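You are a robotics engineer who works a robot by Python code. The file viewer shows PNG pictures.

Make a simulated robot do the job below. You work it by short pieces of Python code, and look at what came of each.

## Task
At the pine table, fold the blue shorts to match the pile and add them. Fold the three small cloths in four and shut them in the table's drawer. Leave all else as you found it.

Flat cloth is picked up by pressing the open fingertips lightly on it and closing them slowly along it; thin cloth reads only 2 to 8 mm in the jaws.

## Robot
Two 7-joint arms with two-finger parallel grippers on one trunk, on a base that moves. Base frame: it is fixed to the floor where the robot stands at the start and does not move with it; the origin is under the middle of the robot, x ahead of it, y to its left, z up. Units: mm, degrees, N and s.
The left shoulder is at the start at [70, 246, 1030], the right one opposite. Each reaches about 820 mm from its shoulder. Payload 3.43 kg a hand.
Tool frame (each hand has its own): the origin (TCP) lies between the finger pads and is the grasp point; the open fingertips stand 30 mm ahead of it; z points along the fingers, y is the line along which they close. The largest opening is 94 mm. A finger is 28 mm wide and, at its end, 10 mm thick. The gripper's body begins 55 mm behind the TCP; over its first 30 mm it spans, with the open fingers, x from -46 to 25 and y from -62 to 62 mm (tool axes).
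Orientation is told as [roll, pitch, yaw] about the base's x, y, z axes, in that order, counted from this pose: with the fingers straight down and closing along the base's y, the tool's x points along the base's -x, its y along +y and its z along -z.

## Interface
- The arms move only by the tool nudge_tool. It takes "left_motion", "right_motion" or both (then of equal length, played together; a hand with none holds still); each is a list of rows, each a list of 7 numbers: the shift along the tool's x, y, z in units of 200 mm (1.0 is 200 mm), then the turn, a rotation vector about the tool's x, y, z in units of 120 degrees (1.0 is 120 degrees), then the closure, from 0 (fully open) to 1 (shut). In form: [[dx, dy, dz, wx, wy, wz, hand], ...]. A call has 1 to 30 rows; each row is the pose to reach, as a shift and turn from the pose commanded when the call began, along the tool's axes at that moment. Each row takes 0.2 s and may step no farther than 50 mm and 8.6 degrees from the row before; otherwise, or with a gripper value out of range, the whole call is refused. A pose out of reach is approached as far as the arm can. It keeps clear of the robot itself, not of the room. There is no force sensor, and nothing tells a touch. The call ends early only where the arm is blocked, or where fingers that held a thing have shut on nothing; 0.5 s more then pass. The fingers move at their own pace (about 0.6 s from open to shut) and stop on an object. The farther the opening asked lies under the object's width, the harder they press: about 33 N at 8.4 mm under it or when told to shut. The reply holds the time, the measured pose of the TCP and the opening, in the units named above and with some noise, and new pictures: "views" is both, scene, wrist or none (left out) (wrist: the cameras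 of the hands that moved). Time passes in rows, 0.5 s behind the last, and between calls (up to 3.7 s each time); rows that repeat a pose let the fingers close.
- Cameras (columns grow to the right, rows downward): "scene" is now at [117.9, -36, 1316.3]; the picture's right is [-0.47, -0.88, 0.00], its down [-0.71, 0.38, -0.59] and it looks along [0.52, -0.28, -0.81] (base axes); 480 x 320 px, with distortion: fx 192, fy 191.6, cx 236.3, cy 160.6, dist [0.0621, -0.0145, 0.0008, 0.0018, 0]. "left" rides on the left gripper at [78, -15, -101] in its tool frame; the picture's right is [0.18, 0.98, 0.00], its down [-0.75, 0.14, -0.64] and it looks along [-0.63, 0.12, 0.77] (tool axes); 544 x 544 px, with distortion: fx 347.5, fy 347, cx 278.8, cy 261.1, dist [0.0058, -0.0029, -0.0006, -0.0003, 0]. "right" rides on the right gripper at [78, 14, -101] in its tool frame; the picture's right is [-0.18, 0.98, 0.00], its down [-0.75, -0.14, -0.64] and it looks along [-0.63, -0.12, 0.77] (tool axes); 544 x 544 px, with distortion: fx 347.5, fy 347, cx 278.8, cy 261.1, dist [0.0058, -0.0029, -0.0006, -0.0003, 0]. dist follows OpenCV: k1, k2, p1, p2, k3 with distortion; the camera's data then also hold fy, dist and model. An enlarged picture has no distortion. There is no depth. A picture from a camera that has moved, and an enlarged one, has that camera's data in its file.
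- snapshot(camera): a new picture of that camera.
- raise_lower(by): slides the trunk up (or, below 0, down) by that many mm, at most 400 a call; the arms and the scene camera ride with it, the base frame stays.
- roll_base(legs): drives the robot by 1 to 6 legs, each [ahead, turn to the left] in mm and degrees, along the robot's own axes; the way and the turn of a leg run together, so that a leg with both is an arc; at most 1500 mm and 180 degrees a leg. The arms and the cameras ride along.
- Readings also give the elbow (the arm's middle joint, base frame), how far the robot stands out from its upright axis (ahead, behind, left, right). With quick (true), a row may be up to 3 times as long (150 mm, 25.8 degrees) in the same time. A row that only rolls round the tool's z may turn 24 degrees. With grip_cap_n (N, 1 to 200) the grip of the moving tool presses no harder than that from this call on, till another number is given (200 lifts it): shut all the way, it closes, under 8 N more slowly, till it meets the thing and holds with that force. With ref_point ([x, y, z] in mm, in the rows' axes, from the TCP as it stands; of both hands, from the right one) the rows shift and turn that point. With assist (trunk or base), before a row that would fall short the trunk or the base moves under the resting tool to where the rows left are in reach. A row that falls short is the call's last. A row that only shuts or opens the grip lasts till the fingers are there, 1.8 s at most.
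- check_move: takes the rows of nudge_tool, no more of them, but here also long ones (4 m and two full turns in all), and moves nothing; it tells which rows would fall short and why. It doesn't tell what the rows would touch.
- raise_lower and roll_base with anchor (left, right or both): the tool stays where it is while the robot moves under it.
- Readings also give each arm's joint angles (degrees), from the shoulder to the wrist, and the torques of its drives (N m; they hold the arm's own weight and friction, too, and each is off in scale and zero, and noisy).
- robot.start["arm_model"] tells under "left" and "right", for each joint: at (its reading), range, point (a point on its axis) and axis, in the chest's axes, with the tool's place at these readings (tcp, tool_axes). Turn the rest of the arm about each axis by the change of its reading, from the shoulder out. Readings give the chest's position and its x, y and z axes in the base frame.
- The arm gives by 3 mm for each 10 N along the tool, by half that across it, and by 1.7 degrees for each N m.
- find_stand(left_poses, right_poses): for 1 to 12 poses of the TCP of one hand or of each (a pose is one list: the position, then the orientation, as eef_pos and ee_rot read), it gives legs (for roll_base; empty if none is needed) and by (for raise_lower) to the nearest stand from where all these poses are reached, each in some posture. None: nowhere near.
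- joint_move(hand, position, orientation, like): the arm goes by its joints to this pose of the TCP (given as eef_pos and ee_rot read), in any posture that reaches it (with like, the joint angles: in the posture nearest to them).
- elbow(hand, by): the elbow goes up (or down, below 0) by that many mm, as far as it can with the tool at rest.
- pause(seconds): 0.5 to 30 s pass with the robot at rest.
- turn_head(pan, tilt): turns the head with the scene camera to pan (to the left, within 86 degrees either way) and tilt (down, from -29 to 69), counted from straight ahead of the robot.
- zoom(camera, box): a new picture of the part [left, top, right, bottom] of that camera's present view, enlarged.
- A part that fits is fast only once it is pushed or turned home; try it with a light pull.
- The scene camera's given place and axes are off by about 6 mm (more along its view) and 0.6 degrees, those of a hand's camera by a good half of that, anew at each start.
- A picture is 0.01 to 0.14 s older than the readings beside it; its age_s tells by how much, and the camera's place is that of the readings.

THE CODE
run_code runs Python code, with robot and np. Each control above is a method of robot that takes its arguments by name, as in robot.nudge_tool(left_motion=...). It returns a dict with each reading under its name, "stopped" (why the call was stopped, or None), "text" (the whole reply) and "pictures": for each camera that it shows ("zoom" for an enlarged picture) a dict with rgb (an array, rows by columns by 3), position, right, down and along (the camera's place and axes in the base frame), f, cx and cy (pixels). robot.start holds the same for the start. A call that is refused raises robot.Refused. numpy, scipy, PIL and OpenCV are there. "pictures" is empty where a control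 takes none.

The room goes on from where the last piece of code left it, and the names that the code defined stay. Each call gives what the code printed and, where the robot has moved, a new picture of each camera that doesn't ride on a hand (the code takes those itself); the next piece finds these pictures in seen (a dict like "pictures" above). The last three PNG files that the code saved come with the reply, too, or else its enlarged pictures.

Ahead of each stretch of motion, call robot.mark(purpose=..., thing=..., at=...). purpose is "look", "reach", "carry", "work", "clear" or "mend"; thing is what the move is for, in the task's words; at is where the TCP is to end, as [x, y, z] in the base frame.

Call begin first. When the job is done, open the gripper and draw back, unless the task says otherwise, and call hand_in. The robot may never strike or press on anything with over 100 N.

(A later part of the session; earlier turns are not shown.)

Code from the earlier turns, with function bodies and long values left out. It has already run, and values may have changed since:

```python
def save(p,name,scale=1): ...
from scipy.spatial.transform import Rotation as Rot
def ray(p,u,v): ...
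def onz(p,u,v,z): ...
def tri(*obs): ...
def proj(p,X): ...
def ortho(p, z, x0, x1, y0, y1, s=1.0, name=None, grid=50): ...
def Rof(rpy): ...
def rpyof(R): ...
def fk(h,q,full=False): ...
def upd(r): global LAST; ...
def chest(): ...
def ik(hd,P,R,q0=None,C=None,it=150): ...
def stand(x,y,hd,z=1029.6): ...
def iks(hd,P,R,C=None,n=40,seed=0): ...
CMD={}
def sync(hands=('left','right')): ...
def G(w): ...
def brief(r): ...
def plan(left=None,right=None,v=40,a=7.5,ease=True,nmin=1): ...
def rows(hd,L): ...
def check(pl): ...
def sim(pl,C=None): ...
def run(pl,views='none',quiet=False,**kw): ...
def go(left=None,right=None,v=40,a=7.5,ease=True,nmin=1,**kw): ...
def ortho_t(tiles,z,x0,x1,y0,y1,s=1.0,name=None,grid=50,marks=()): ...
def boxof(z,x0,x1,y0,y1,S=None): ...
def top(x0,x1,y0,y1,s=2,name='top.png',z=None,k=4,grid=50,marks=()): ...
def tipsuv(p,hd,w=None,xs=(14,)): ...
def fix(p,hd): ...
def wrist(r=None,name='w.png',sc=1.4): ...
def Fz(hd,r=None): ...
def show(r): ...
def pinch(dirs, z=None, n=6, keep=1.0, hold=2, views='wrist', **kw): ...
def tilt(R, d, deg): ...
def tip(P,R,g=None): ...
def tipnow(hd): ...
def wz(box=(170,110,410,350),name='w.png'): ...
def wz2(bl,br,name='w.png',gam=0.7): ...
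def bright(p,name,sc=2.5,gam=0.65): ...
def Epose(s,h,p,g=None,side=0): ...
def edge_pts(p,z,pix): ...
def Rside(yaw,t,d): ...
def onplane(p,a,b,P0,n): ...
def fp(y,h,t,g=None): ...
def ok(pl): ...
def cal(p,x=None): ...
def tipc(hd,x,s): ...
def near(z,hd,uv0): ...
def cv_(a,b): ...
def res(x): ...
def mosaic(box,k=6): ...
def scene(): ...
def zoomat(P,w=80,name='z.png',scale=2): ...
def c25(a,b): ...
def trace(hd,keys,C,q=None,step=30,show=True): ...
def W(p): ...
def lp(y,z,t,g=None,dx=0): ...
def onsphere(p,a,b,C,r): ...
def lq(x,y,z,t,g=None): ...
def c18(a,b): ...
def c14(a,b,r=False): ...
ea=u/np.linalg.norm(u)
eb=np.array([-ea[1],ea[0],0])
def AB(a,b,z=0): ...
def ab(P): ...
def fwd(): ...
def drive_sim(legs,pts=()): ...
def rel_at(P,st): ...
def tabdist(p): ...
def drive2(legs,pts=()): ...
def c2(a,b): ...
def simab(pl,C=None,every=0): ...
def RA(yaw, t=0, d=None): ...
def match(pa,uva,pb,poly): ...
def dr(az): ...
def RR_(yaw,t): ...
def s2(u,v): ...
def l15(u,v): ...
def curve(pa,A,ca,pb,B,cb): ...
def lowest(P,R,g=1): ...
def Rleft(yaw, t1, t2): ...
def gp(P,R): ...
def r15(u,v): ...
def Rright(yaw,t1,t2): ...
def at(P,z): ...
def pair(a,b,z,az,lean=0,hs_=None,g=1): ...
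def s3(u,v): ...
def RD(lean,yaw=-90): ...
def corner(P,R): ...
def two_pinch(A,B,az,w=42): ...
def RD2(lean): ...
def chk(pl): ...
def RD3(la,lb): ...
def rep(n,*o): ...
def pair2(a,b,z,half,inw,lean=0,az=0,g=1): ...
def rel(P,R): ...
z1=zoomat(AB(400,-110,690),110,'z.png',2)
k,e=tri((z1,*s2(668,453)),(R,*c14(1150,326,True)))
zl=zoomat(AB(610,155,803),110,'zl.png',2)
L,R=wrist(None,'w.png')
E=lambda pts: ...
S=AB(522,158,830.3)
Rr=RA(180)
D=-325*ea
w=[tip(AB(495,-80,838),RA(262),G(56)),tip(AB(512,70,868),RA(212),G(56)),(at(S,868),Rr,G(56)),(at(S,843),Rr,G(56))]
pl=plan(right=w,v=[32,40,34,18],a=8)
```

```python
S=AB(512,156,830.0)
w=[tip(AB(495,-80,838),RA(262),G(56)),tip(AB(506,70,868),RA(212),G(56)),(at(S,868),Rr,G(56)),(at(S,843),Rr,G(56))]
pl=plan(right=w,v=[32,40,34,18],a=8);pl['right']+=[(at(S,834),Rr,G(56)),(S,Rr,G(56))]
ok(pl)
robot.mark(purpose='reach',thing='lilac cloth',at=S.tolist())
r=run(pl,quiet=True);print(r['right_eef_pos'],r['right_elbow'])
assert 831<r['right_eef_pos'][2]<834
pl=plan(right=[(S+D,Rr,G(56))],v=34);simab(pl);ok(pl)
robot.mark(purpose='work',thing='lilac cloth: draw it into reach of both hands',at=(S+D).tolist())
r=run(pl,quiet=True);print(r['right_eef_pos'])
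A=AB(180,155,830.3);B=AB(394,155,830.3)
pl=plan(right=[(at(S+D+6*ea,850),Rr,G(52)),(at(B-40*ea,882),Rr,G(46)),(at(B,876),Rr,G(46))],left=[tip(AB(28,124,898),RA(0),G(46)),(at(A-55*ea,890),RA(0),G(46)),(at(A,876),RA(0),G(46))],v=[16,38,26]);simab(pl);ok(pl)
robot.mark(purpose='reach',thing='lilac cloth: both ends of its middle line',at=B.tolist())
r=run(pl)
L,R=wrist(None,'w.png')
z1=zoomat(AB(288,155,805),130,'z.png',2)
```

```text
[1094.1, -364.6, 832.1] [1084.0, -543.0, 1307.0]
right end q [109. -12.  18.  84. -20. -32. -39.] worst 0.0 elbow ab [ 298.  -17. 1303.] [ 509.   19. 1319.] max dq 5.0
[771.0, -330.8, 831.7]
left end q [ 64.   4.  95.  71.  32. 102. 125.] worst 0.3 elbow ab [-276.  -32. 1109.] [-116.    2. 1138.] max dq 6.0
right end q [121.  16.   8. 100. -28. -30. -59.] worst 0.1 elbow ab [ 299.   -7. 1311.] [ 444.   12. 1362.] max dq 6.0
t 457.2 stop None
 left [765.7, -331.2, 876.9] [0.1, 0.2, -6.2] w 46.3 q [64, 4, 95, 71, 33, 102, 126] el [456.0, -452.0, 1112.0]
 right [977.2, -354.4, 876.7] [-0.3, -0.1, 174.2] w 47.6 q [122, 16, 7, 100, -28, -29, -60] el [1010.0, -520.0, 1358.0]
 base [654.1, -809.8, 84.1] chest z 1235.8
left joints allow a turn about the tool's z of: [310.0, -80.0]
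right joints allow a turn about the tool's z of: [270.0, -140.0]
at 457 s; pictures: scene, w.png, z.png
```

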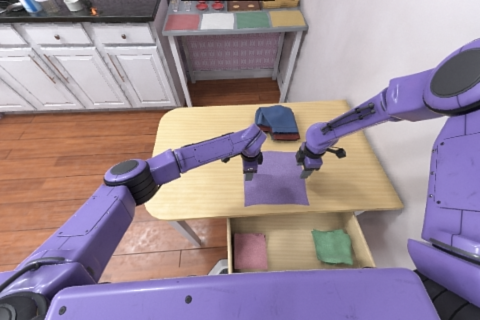

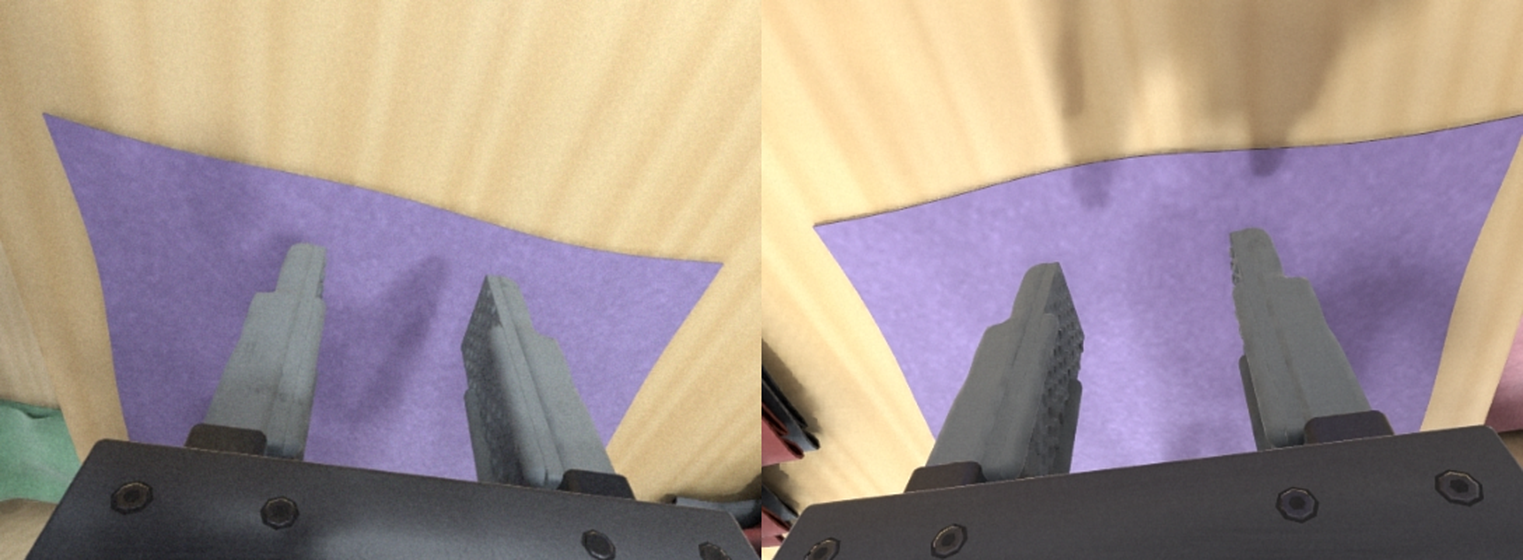

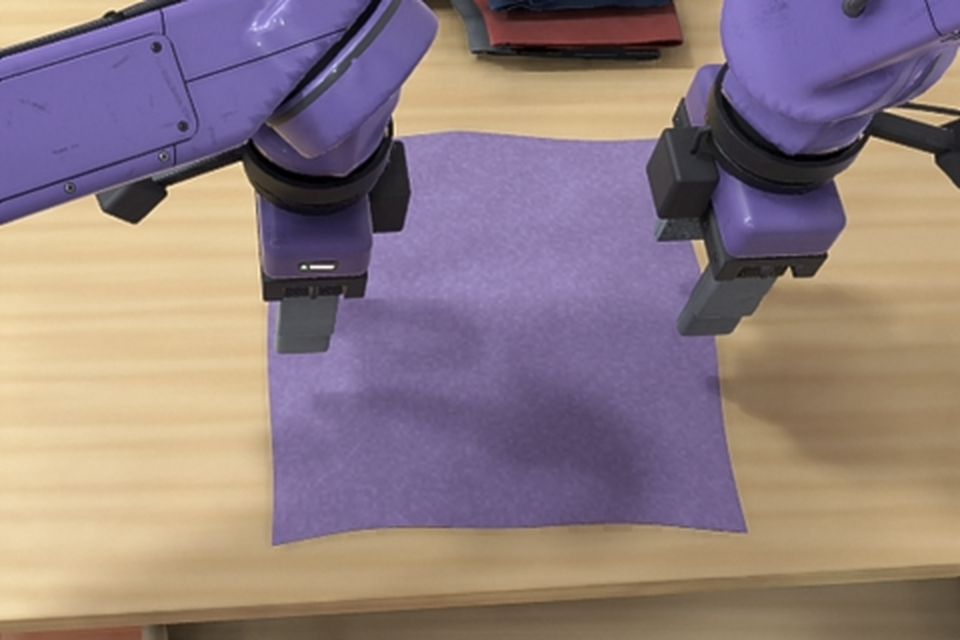

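```python
print('left',[ab(onz(L,*c14(u,v),803)).round() for u,v in((43,112),(400,196),(724,264))])
print('right',[ab(onz(R,*c14(u,v,True),803)).round() for u,v in((813,226),(1130,157),(1523,114))])
E=lambda pts:np.array([ab(onz(z1,*s2(u,v),803))[:2] for u,v in pts]).round().tolist()
print('near',E([(272,545),(400,527),(520,527),(630,522),(747,532)]),'far',E([(400,137),(455,131),(560,139),(650,141)]))
```

```text
left [array([157.,  35., 803.]), array([164., 153., 803.]), array([168., 283., 803.])]
right [array([417., 281., 803.]), array([420., 158., 803.]), array([409.,  29., 803.])]
near [[157.0, 32.0], [225.0, 38.0], [287.0, 34.0], [345.0, 34.0], [405.0, 25.0]] far [[255.0, 286.0], [289.0, 289.0], [353.0, 279.0], [408.0, 274.0]]
at 457 s; pictures: none, as the robot has not moved
```

```python
A=AB(182,160,829.0);B=AB(401,156,829.0);az=-1
Rl=tilt(RA(az),-eb,0.3);Rr=tilt(RA(180+az),-eb,0.2)
pl=plan(left=[(at(A,843),Rl,G(46))],right=[(at(B,843),Rr,G(46))],v=20)
for h,P,R_ in(('left',A,Rl),('right',B,Rr)): pl[h]+=[(at(P,834),R_,G(46)),(P,R_,G(46)),(P,R_,G(46))]
ok(pl);r=run(pl,quiet=True);print(r['left_eef_pos'],r['right_eef_pos'])
robot.mark(purpose='work',thing='lilac cloth: first fold',at=A.tolist())
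r=pinch({'left':eb,'right':eb},keep=0,n=6,hold=2)
L,R=wrist(r,'w.png')
z1=zoomat(AB(288,155,805),130,'z.png',2)
```

```text
[767.6, -326.8, 832.0] [983.9, -353.0, 831.8]
t 461.2 stop None
 left [768.1, -326.9, 832.0] [0.0, 0.2, -7.2] w 2.6 q [60, 1, 94, 63, 33, 96, 124] el [471.0, -464.0, 1094.0]
 right [983.2, -353.4, 831.7] [-0.2, 0.2, 173.1] w 2.6 q [113, 15, 8, 94, -29, -26, -60] el [1008.0, -504.0, 1320.0]
 base [654.1, -809.8, 84.1] chest z 1235.8
left joints allow a turn about the tool's z of: [310.0, -70.0]
right joints allow a turn about the tool's z of: [300.0, -140.0]
at 461 s; pictures: scene, w.png, z.png
```

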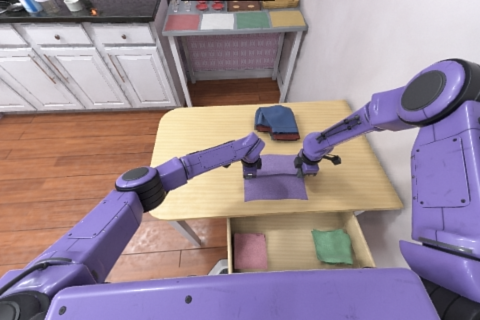

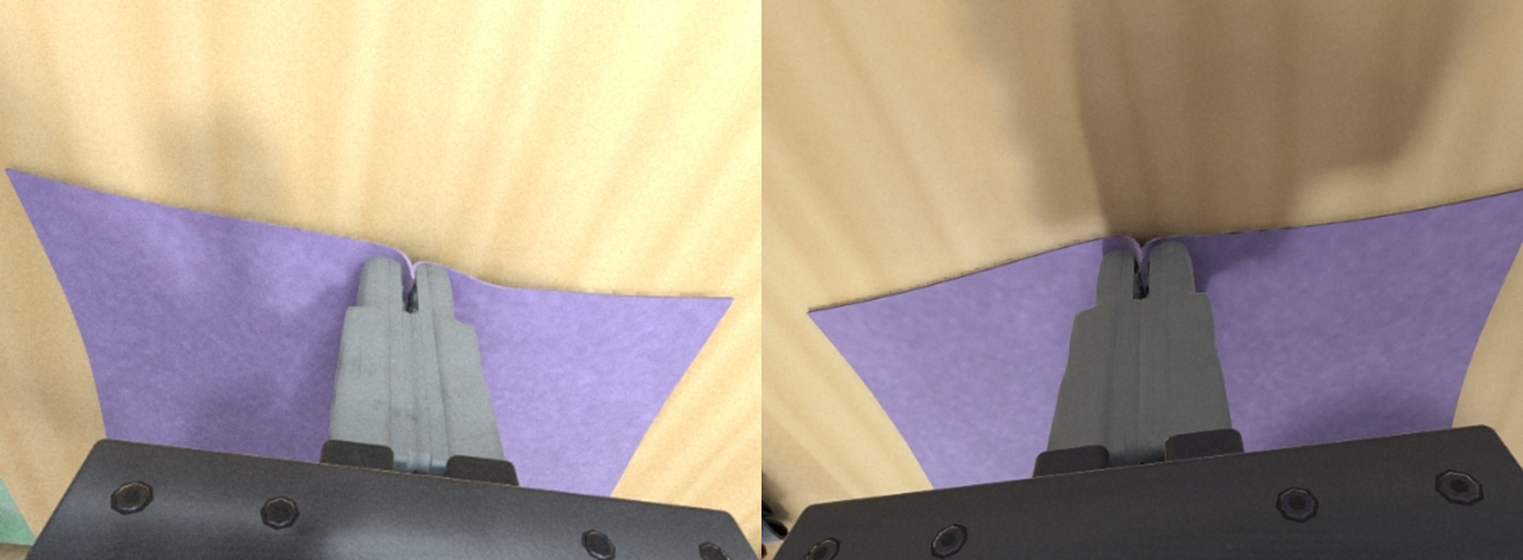

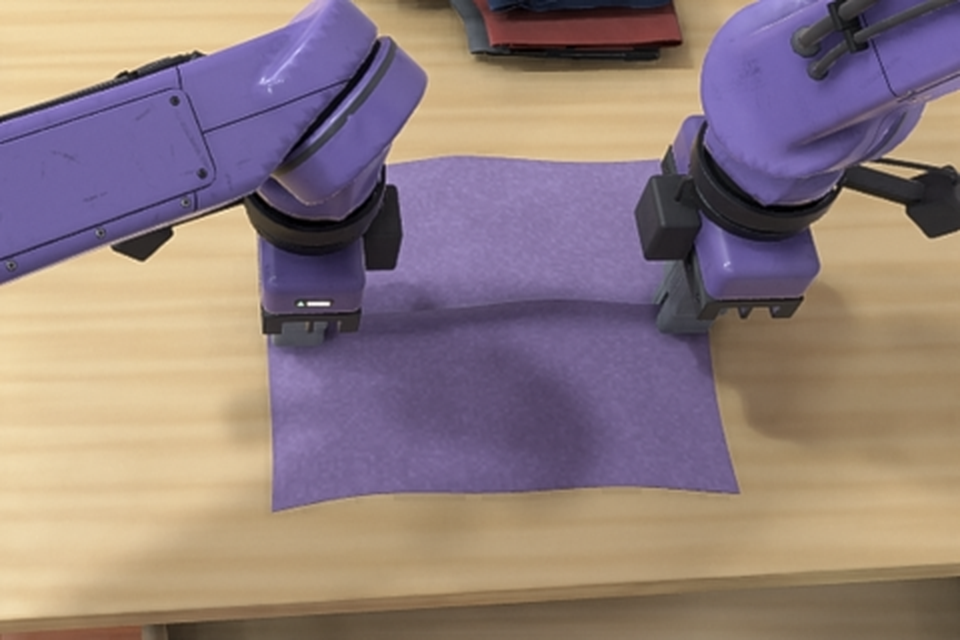

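```python
hs=np.linalg.norm((B-A)[:2])/2
Wp=[pair(290,162,866,-1),pair(276,200,918,-0.5,2),pair(266,218,927,0,4),pair(260,204,905,0,10),pair(260,160,866,0,20),pair(260,114,833,0,31),pair(260,80,814,0,39)]
print(lowest(*Wp[-1][0]))
pl=plan(left=[w[0] for w in Wp],right=[w[1] for w in Wp],v=[26,26,14,16,26,26,20]);simab(pl);ok(pl);print(len(pl['left']))
r=run(pl)
L,R=wrist(None,'w.png')
z1=zoomat(AB(260,130,810),110,'z.png',2)
```

```text
{'tip': 807.7, 'fing': 828.6, 'body': 841.0, 'cam': 881.3}
left end q [ 44.  17.  85. 106. -31. 107. 150.] worst 0.2 elbow ab [-182.  -64. 1029.] [-102.   20. 1158.] max dq 12.0
right end q [110. -11.  -4. 129. -19.  68. -96.] worst 0.3 elbow ab [ 308.  -25. 1308.] [ 450.   16. 1398.] max dq 16.0
17
t 465.2 stop None
 left [726.0, -421.1, 838.7] [39.0, -0.1, -6.2] w 2.6 q [54, 16, 76, 106, -22, 106, 160] el [392.0, -480.0, 1064.0]
 right [942.4, -444.4, 838.3] [-39.0, 0.1, 173.8] w 2.6 q [110, -18, -6, 130, -18, 68, -90] el [852.0, -487.0, 1304.0]
 base [654.1, -809.8, 84.1] chest z 1236.2
left joints allow a turn about the tool's z of: [230.0, -60.0]
right joints allow a turn about the tool's z of: [360.0, -10.0]
at 465 s; pictures: scene, w.png, z.png
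```

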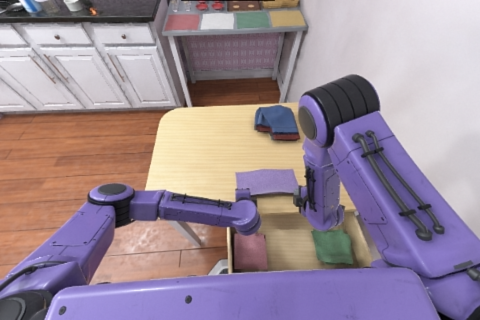

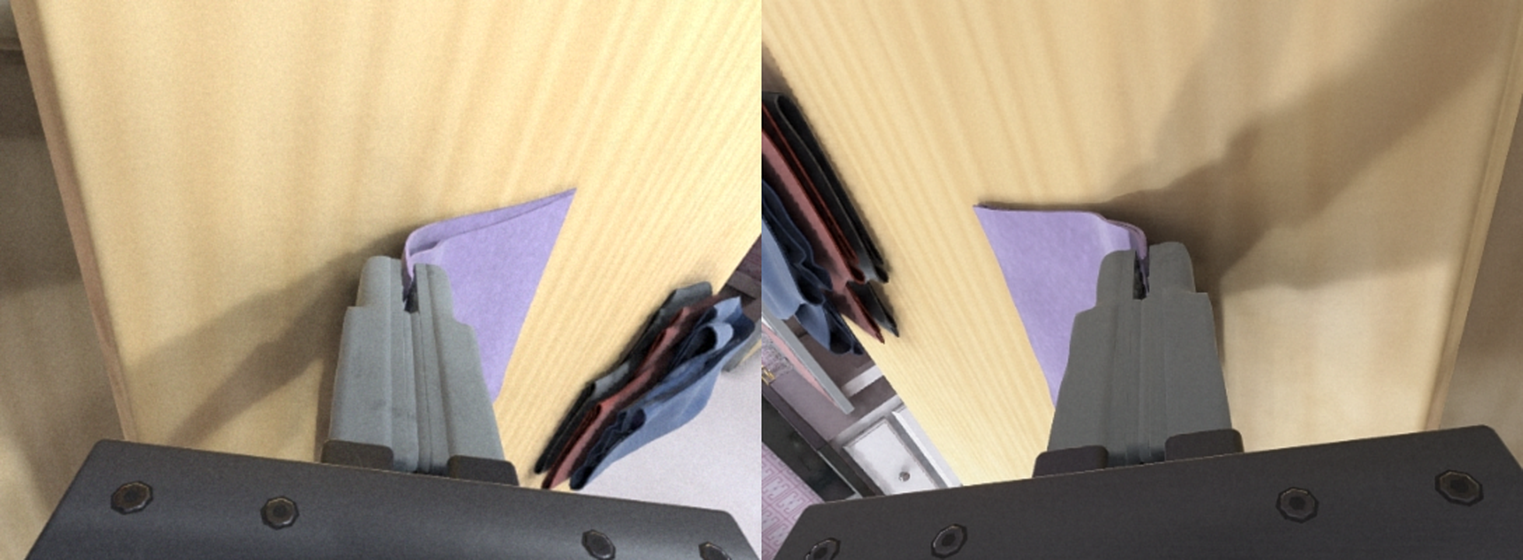

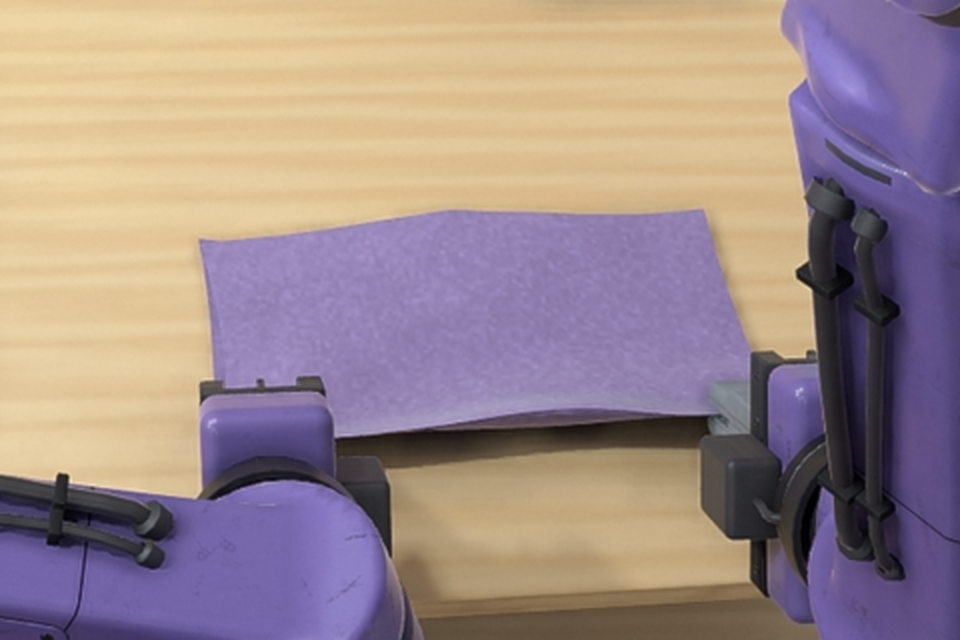

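```python
PL,RL,_=CMD['left'];PR,RR,_=CMD['right']
pre={'left':rel(PL,RL),'right':rel(PR,RR)}
C0=dict(CMD);CMD['left']=pre['left'][-1];CMD['right']=pre['right'][-1]
wl=[tip(AB(125,75,868),tilt(RA(0),eb,22),G(30)),tip(AB(50,120,905),RA(0),G(42))]
wr=[tip(AB(355,82,868),tilt(RA(188),eb,16),G(32)),tip(AB(260,122,858),RA(270),G(80))]
pl=plan(left=wl,right=wr,v=35,a=8);CMD.update(C0)
pl={h:pre[h]+pl[h] for h in pl};simab(pl);ok(pl);print(len(pl['left']))
robot.mark(purpose='reach',thing='lilac cloth: middle of the strip',at=AB(260,122,832).tolist())
r=run(pl)
L,R=wrist(None,'w.png')
z1=zoomat(AB(260,130,810),110,'z.png',2)
```

```text
left end q [ 55.  30. 111. 104.  19. 121. 115.] worst 0.1 elbow ab [-245.  -60. 1033.] [-182.  -37. 1092.] max dq 8.0
right end q [ 122.    4.   20.  105.  -38.  -31. -121.] worst 0.2 elbow ab [ 313.  -29. 1310.] [ 379.   16. 1411.] max dq 19.0
18
t 469.5 stop None
 left [632.5, -352.4, 936.1] [0.3, 0.2, -6.3] w 40.8 q [62, 32, 103, 104, 29, 114, 121] el [317.0, -466.0, 1120.0]
 right [840.1, -372.7, 889.1] [-0.2, 0.4, -96.0] w 80.6 q [123, 3, 20, 106, -38, -30, -122] el [941.0, -508.0, 1371.0]
 base [654.1, -809.8, 84.1] chest z 1236.5
left joints allow a turn about the tool's z of: [310.0, -110.0]
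right joints allow a turn about the tool's z of: [140.0, -80.0]
at 470 s; pictures: scene, w.png, z.png
```

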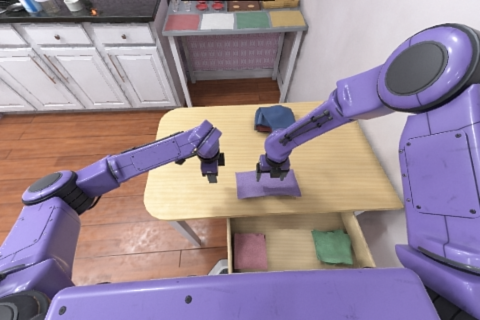

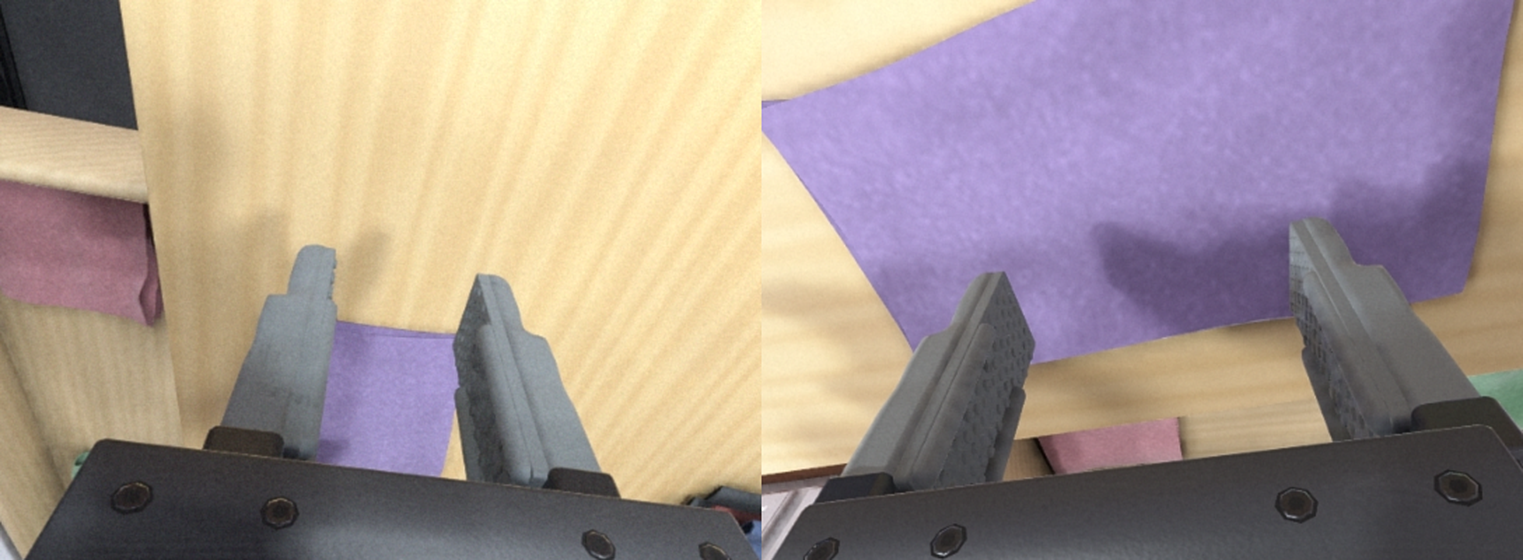

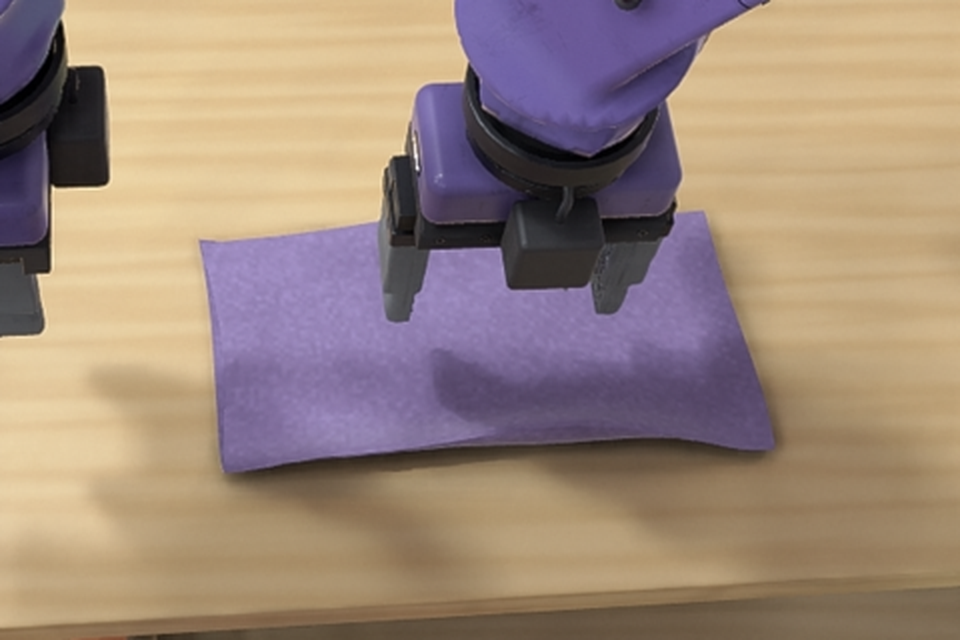

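```python
K=[onz(z1,*s2(u,v),z) for u,v,z in((199,240,804),(224,471,808),(774,448,808),(704,210,804),(490,445,810))]
print([ab(k).round() for k in K]);c=ab(np.mean(K[:4],0));print(c.round(1))
A=AB(c[0],c[1]+1,828.0);Rr=Rot.from_rotvec(np.radians(-0.3)*eb).as_matrix()@RA(270)
pl=plan(right=[(at(A,845),Rr,G(80))],v=22)
pl['right']+=[(at(A,835),Rr,G(80)),(A,Rr,G(80)),(A,Rr,G(80))]
ok(pl);r=run(pl,quiet=True);print(r['right_eef_pos'],r['right_ee_rot'])
robot.mark(purpose='work',thing='lilac cloth: second fold',at=A.tolist())
r=pinch({'right':ea},keep=0,n=10,hold=2)
L,R=wrist(None,'w.png')
z1=zoomat(AB(260,130,810),90,'z.png',2)
```

```text
[array([128., 184., 804.]), array([134.,  64., 808.]), array([381.,  61., 808.]), array([377., 187., 804.]), array([254.,  69., 810.])]
[255. 124. 806.]
[835.0, -368.9, 831.9] [0.0, 0.3, -95.9]
t 475.2 stop None
 left [631.9, -353.5, 936.8] [0.4, 0.2, -6.3] w 40.8 q [62, 32, 103, 104, 29, 114, 121] el [317.0, -466.0, 1121.0]
 right [835.0, -367.9, 833.8] [0.3, 0.4, -96.2] w 6.8 q [113, -1, 18, 98, -40, -26, -121] el [924.0, -487.0, 1324.0]
 base [654.1, -809.8, 84.1] chest z 1236.6
right joints allow a turn about the tool's z of: [150.0, -70.0]
at 475 s; pictures: scene, w.png, z.png
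```

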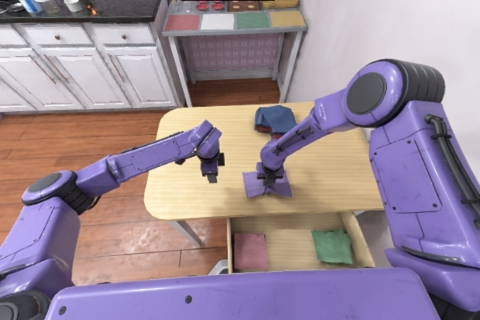

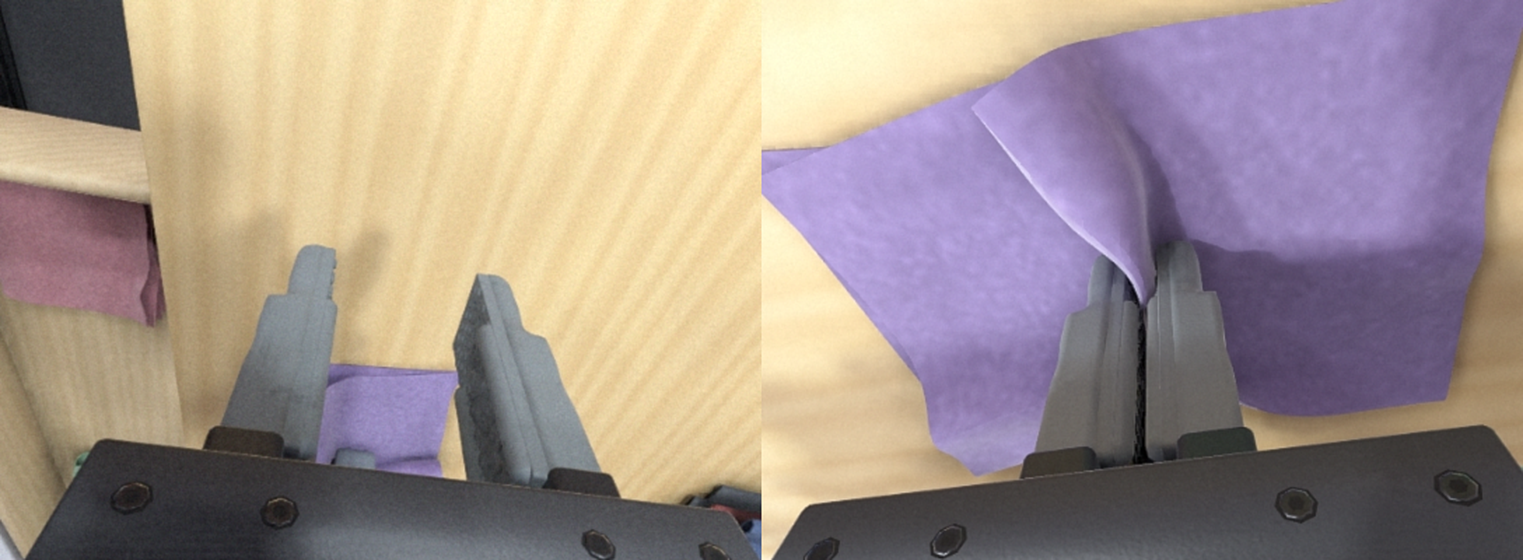

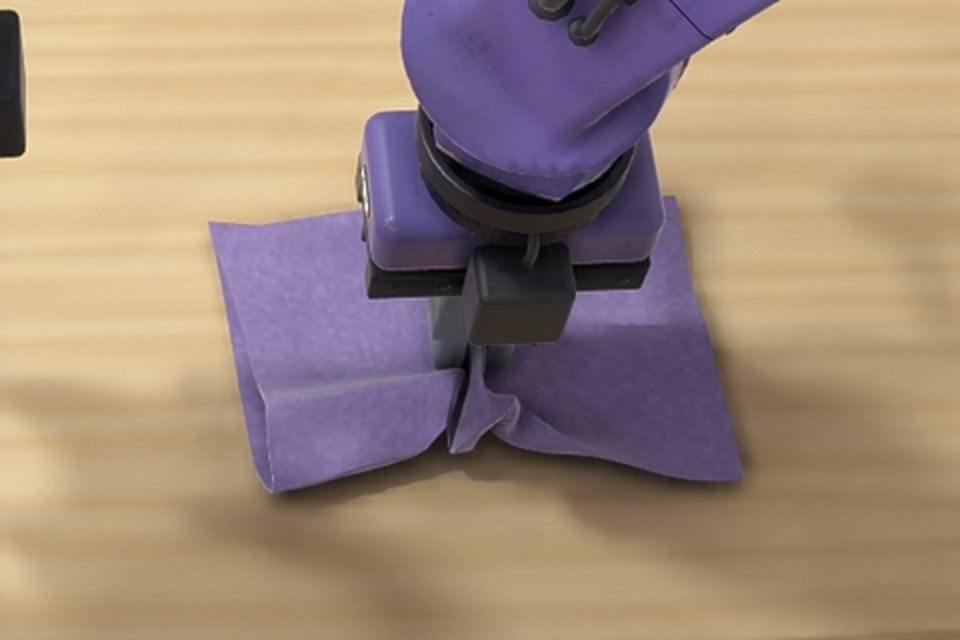

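```python
Pz=wz2((200,220,360,380),(110,0,330,220),'w.png')
z2=zoomat(AB(255,95,810),50,'z.png',2)
for nm,(u,v,z) in dict(low_far=(208,221,803),low_near=(270,492,806),r_near=(742,479,806),r_far=(676,196,804)).items():
    print(nm,ab(onz(z1,*s2(u,v),z)).round())
```

```text
low_far [157. 183. 803.]
low_near [172.  66. 806.]
r_near [347.  62. 806.]
r_far [346. 184. 804.]
at 475 s; pictures: w.png, z.png
```

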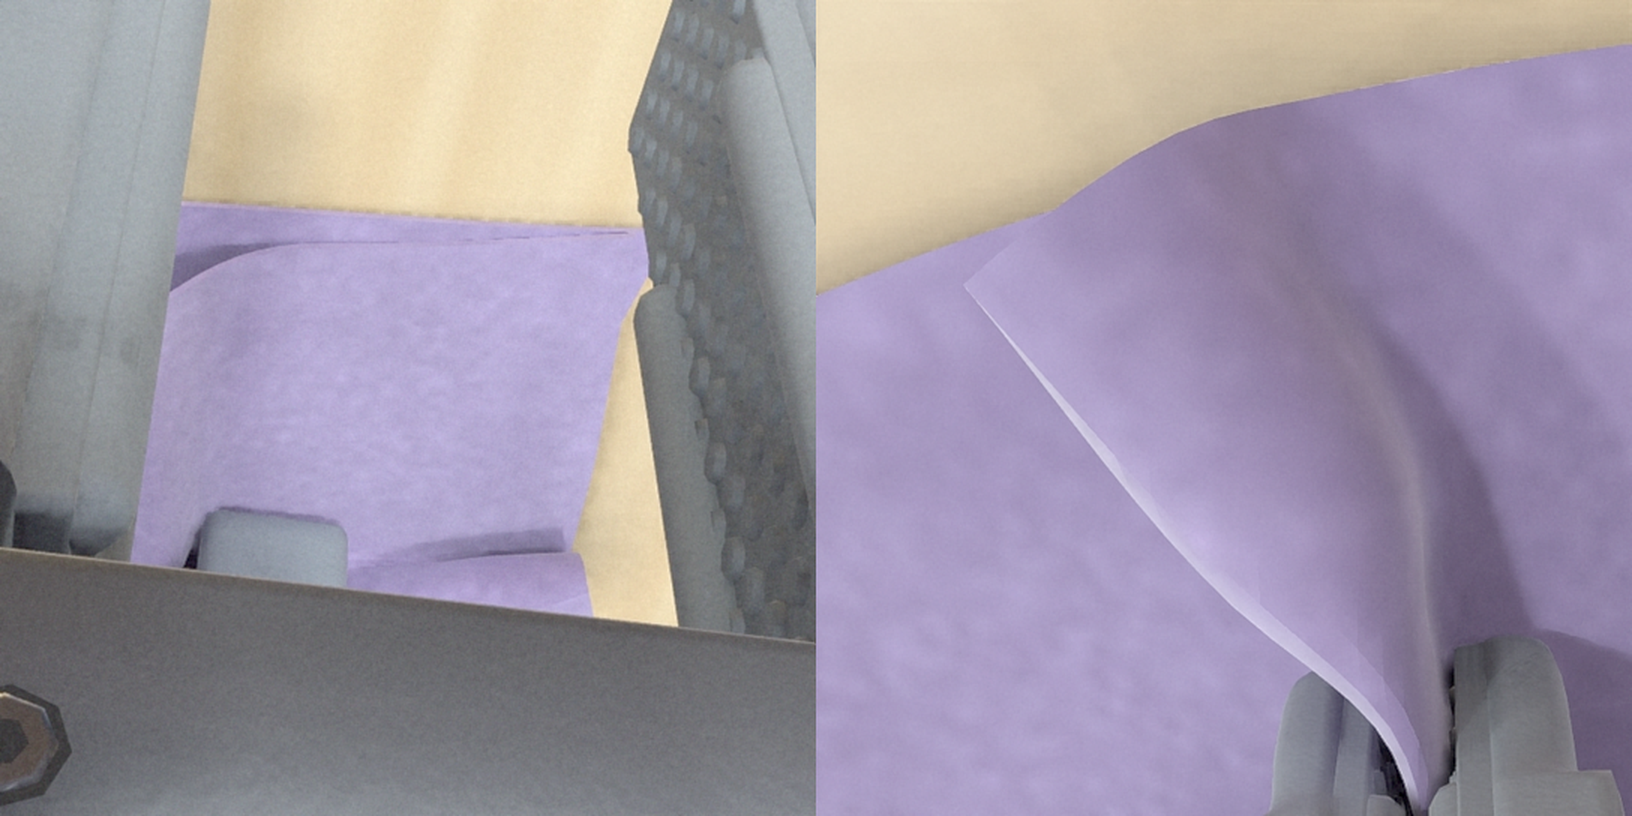

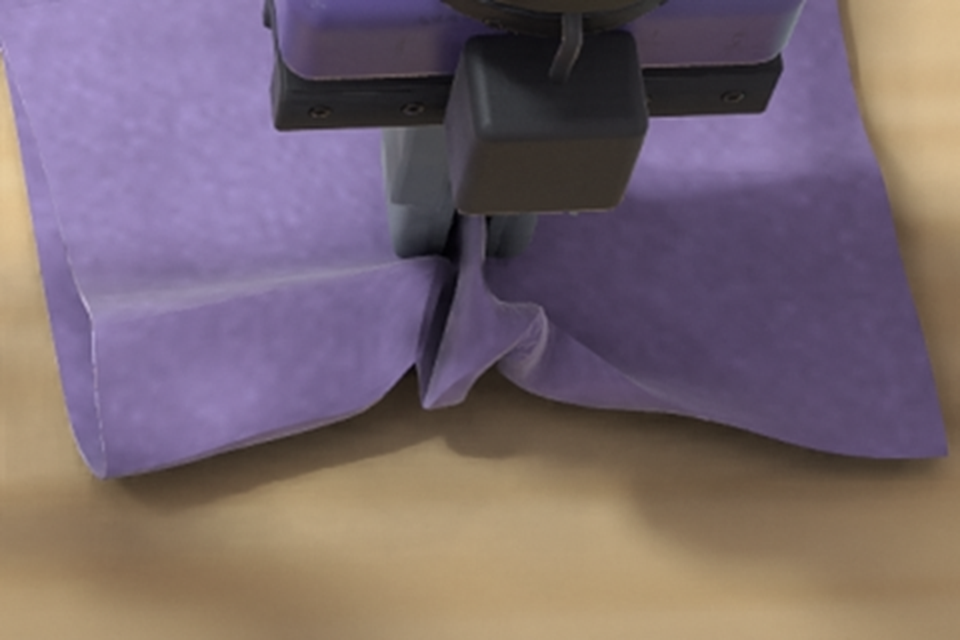

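```python
pl=plan(right=[tip(at(A,848),RD3(0,0),1)],v=16);ok(pl)
robot.mark(purpose='carry',thing='lilac cloth into the drawer',at=AB(288,-110,728).tolist())
r=run(pl)
L,R=wrist(None,'w.png')
z1=zoomat(AB(260,130,820),80,'z.png',2)
```

```text
t 476.8 stop None
 left [632.1, -352.7, 936.5] [0.3, 0.2, -6.3] w 40.8 q [62, 32, 103, 104, 29, 114, 121] el [316.0, -466.0, 1121.0]
 right [835.7, -369.1, 879.3] [-0.1, 0.3, -96.2] w 6.2 q [121, 2, 20, 104, -38, -30, -121] el [937.1, -502.0, 1361.0]
 base [654.1, -809.8, 84.1] chest z 1236.5
right joints allow a turn about the tool's z of: [140.0, -80.0]
at 479 s; pictures: scene, w.png, z.png
```

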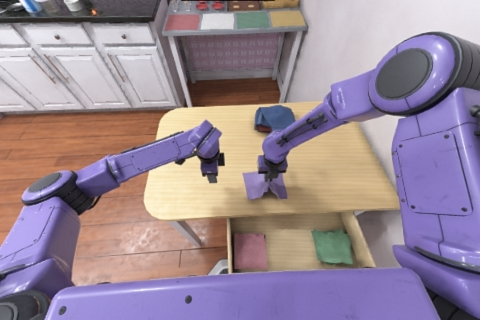

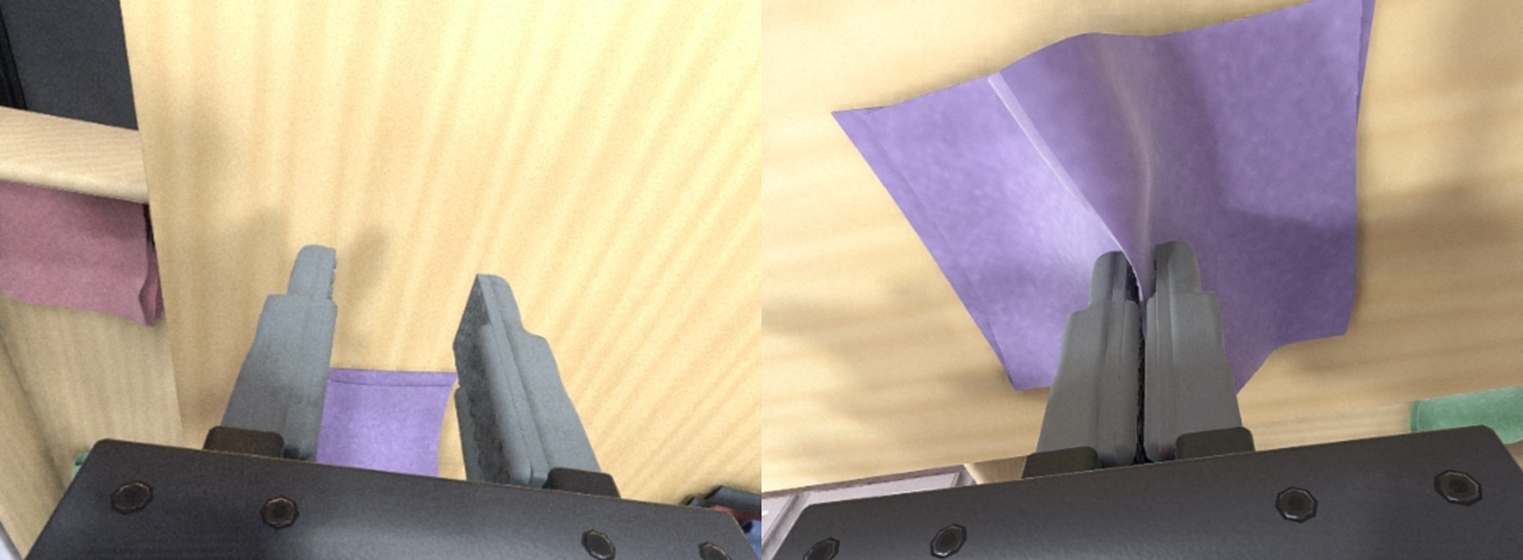

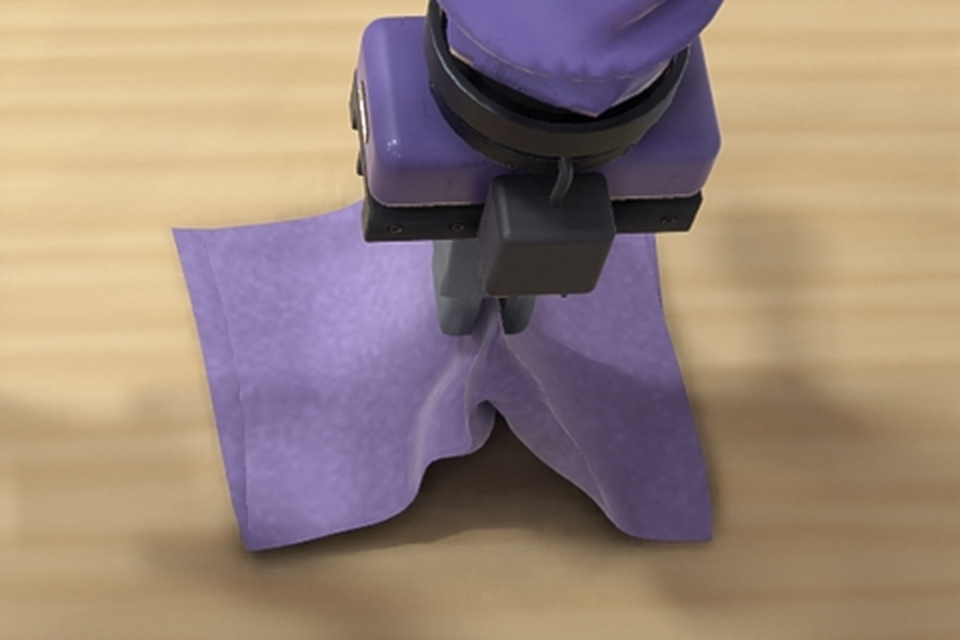

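```python
for nm,(u,v,z) in dict(low_far=(172,228,803),low_mid=(210,400,803),top_far=(208,232,804),top_mid=(242,400,804),low_near=(248,550,804),r_near=(712,539,804),r_mid=(664,320,804)).items():
    print(nm,ab(onz(z1,*s2(u,v),z)).round())
print('Rcam',[ab(onz(R,*c14(u,v,True),803)).round() for u,v in((831,111),(1374,2),(1362,2),(1345,334))])
z2=zoomat(AB(255,95,820),45,'z.png',2)
```

```text
low_far [158. 181. 803.]
low_mid [167. 114. 803.]
top_far [171. 178. 804.]
top_mid [177. 113. 804.]
low_near [175.  59. 804.]
r_near [327.  55. 804.]
r_mid [326. 135. 804.]
Rcam [array([157., 185., 803.]), array([330., 181., 803.]), array([327., 182., 803.]), array([329.,  59., 803.])]
at 483 s; pictures: z.png
```

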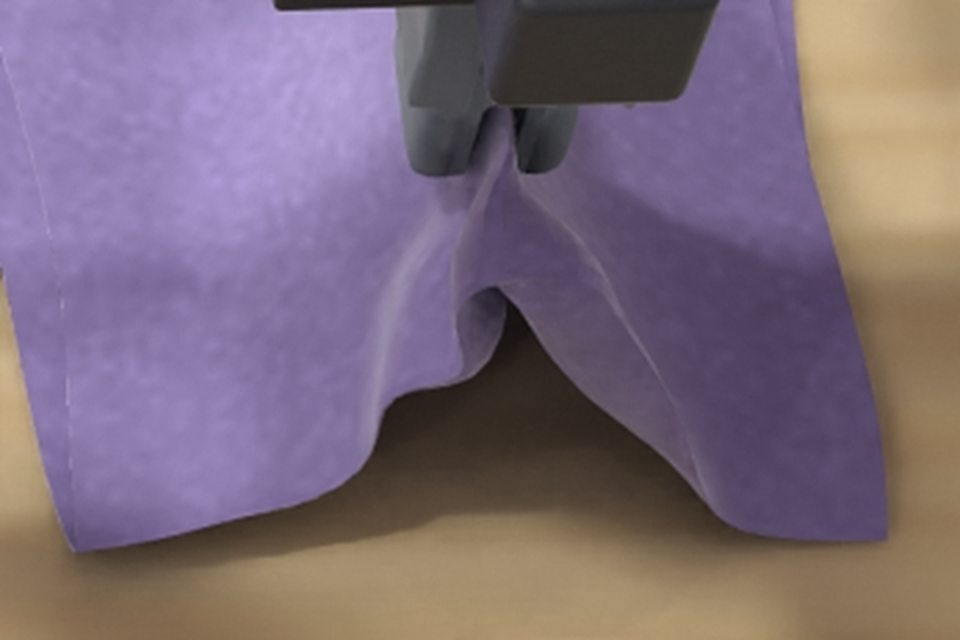

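```python
pl=plan(right=[tip(at(A,880),RD3(0,0),1)],v=16);ok(pl)
r=run(pl)
L,R=wrist(None,'w.png')
z1=zoomat(AB(260,130,830),80,'z.png',2)
```

```text
t 488.7 stop None
 left [632.3, -352.3, 936.2] [0.3, 0.2, -6.3] w 40.8 q [62, 32, 103, 104, 29, 114, 121] el [316.0, -466.0, 1121.0]
 right [835.0, -369.0, 910.6] [-0.1, 0.3, -96.2] w 6.2 q [126, 4, 22, 106, -36, -33, -121] el [946.0, -515.0, 1383.0]
 base [654.1, -809.8, 84.1] chest z 1236.5
right joints allow a turn about the tool's z of: [140.0, -80.0]
at 491 s; pictures: scene, w.png, z.png
```

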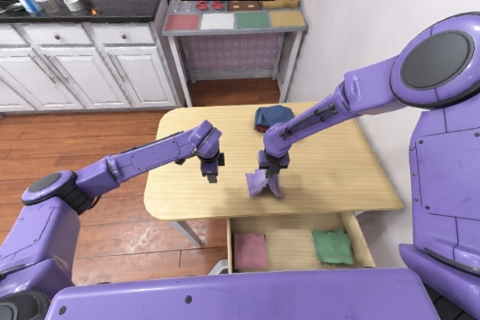

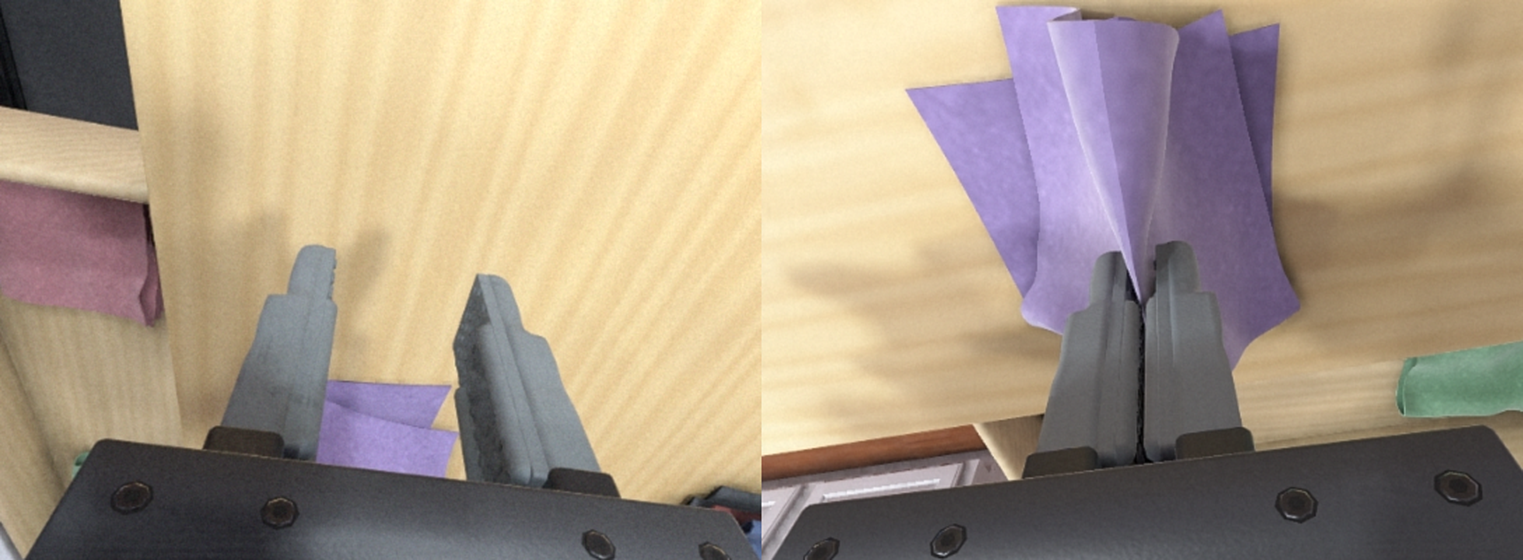

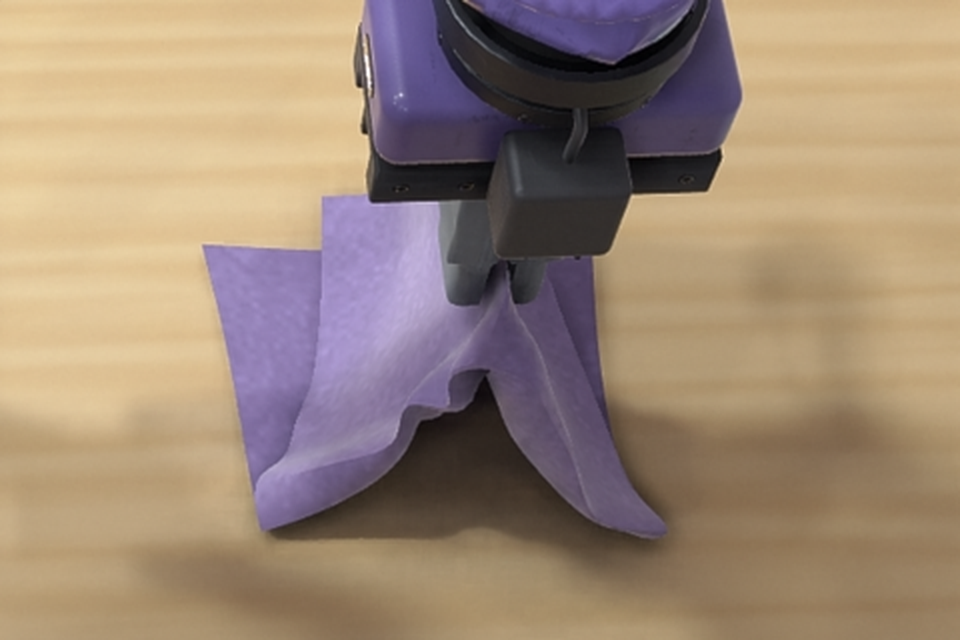

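```python
R0=RD3(0,0)
pl=plan(right=[tip(at(A,812),R0,1)],v=14)
pl['right']+=[tip(at(A,805),R0,1),tip(at(A,803.5),R0,G(16)),tip(at(A,802.5),R0,G(32)),tip(at(A,802),R0,G(48)),tip(at(A,802),R0,G(64)),tip(at(A,802),R0,G(80)),tip(at(A,802),R0,G(80))]
ok(pl)
robot.mark(purpose='mend',thing='lilac cloth: set the strip down again',at=at(A,832).tolist())
r=run(pl)
L,R=wrist(None,'w.png')
z1=zoomat(AB(260,130,810),90,'z.png',2)
```

```text
t 497.9 stop None
 left [631.8, -352.9, 936.4] [0.4, 0.2, -6.3] w 40.8 q [62, 32, 103, 104, 29, 114, 121] el [316.0, -466.0, 1121.0]
 right [834.5, -368.7, 834.5] [0.2, 0.4, -96.2] w 79.8 q [113, -1, 18, 98, -41, -26, -120] el [925.0, -487.0, 1325.0]
 base [654.1, -809.8, 84.1] chest z 1236.6
right joints allow a turn about the tool's z of: [150.0, -70.0]
at 498 s; pictures: scene, w.png, z.png
```

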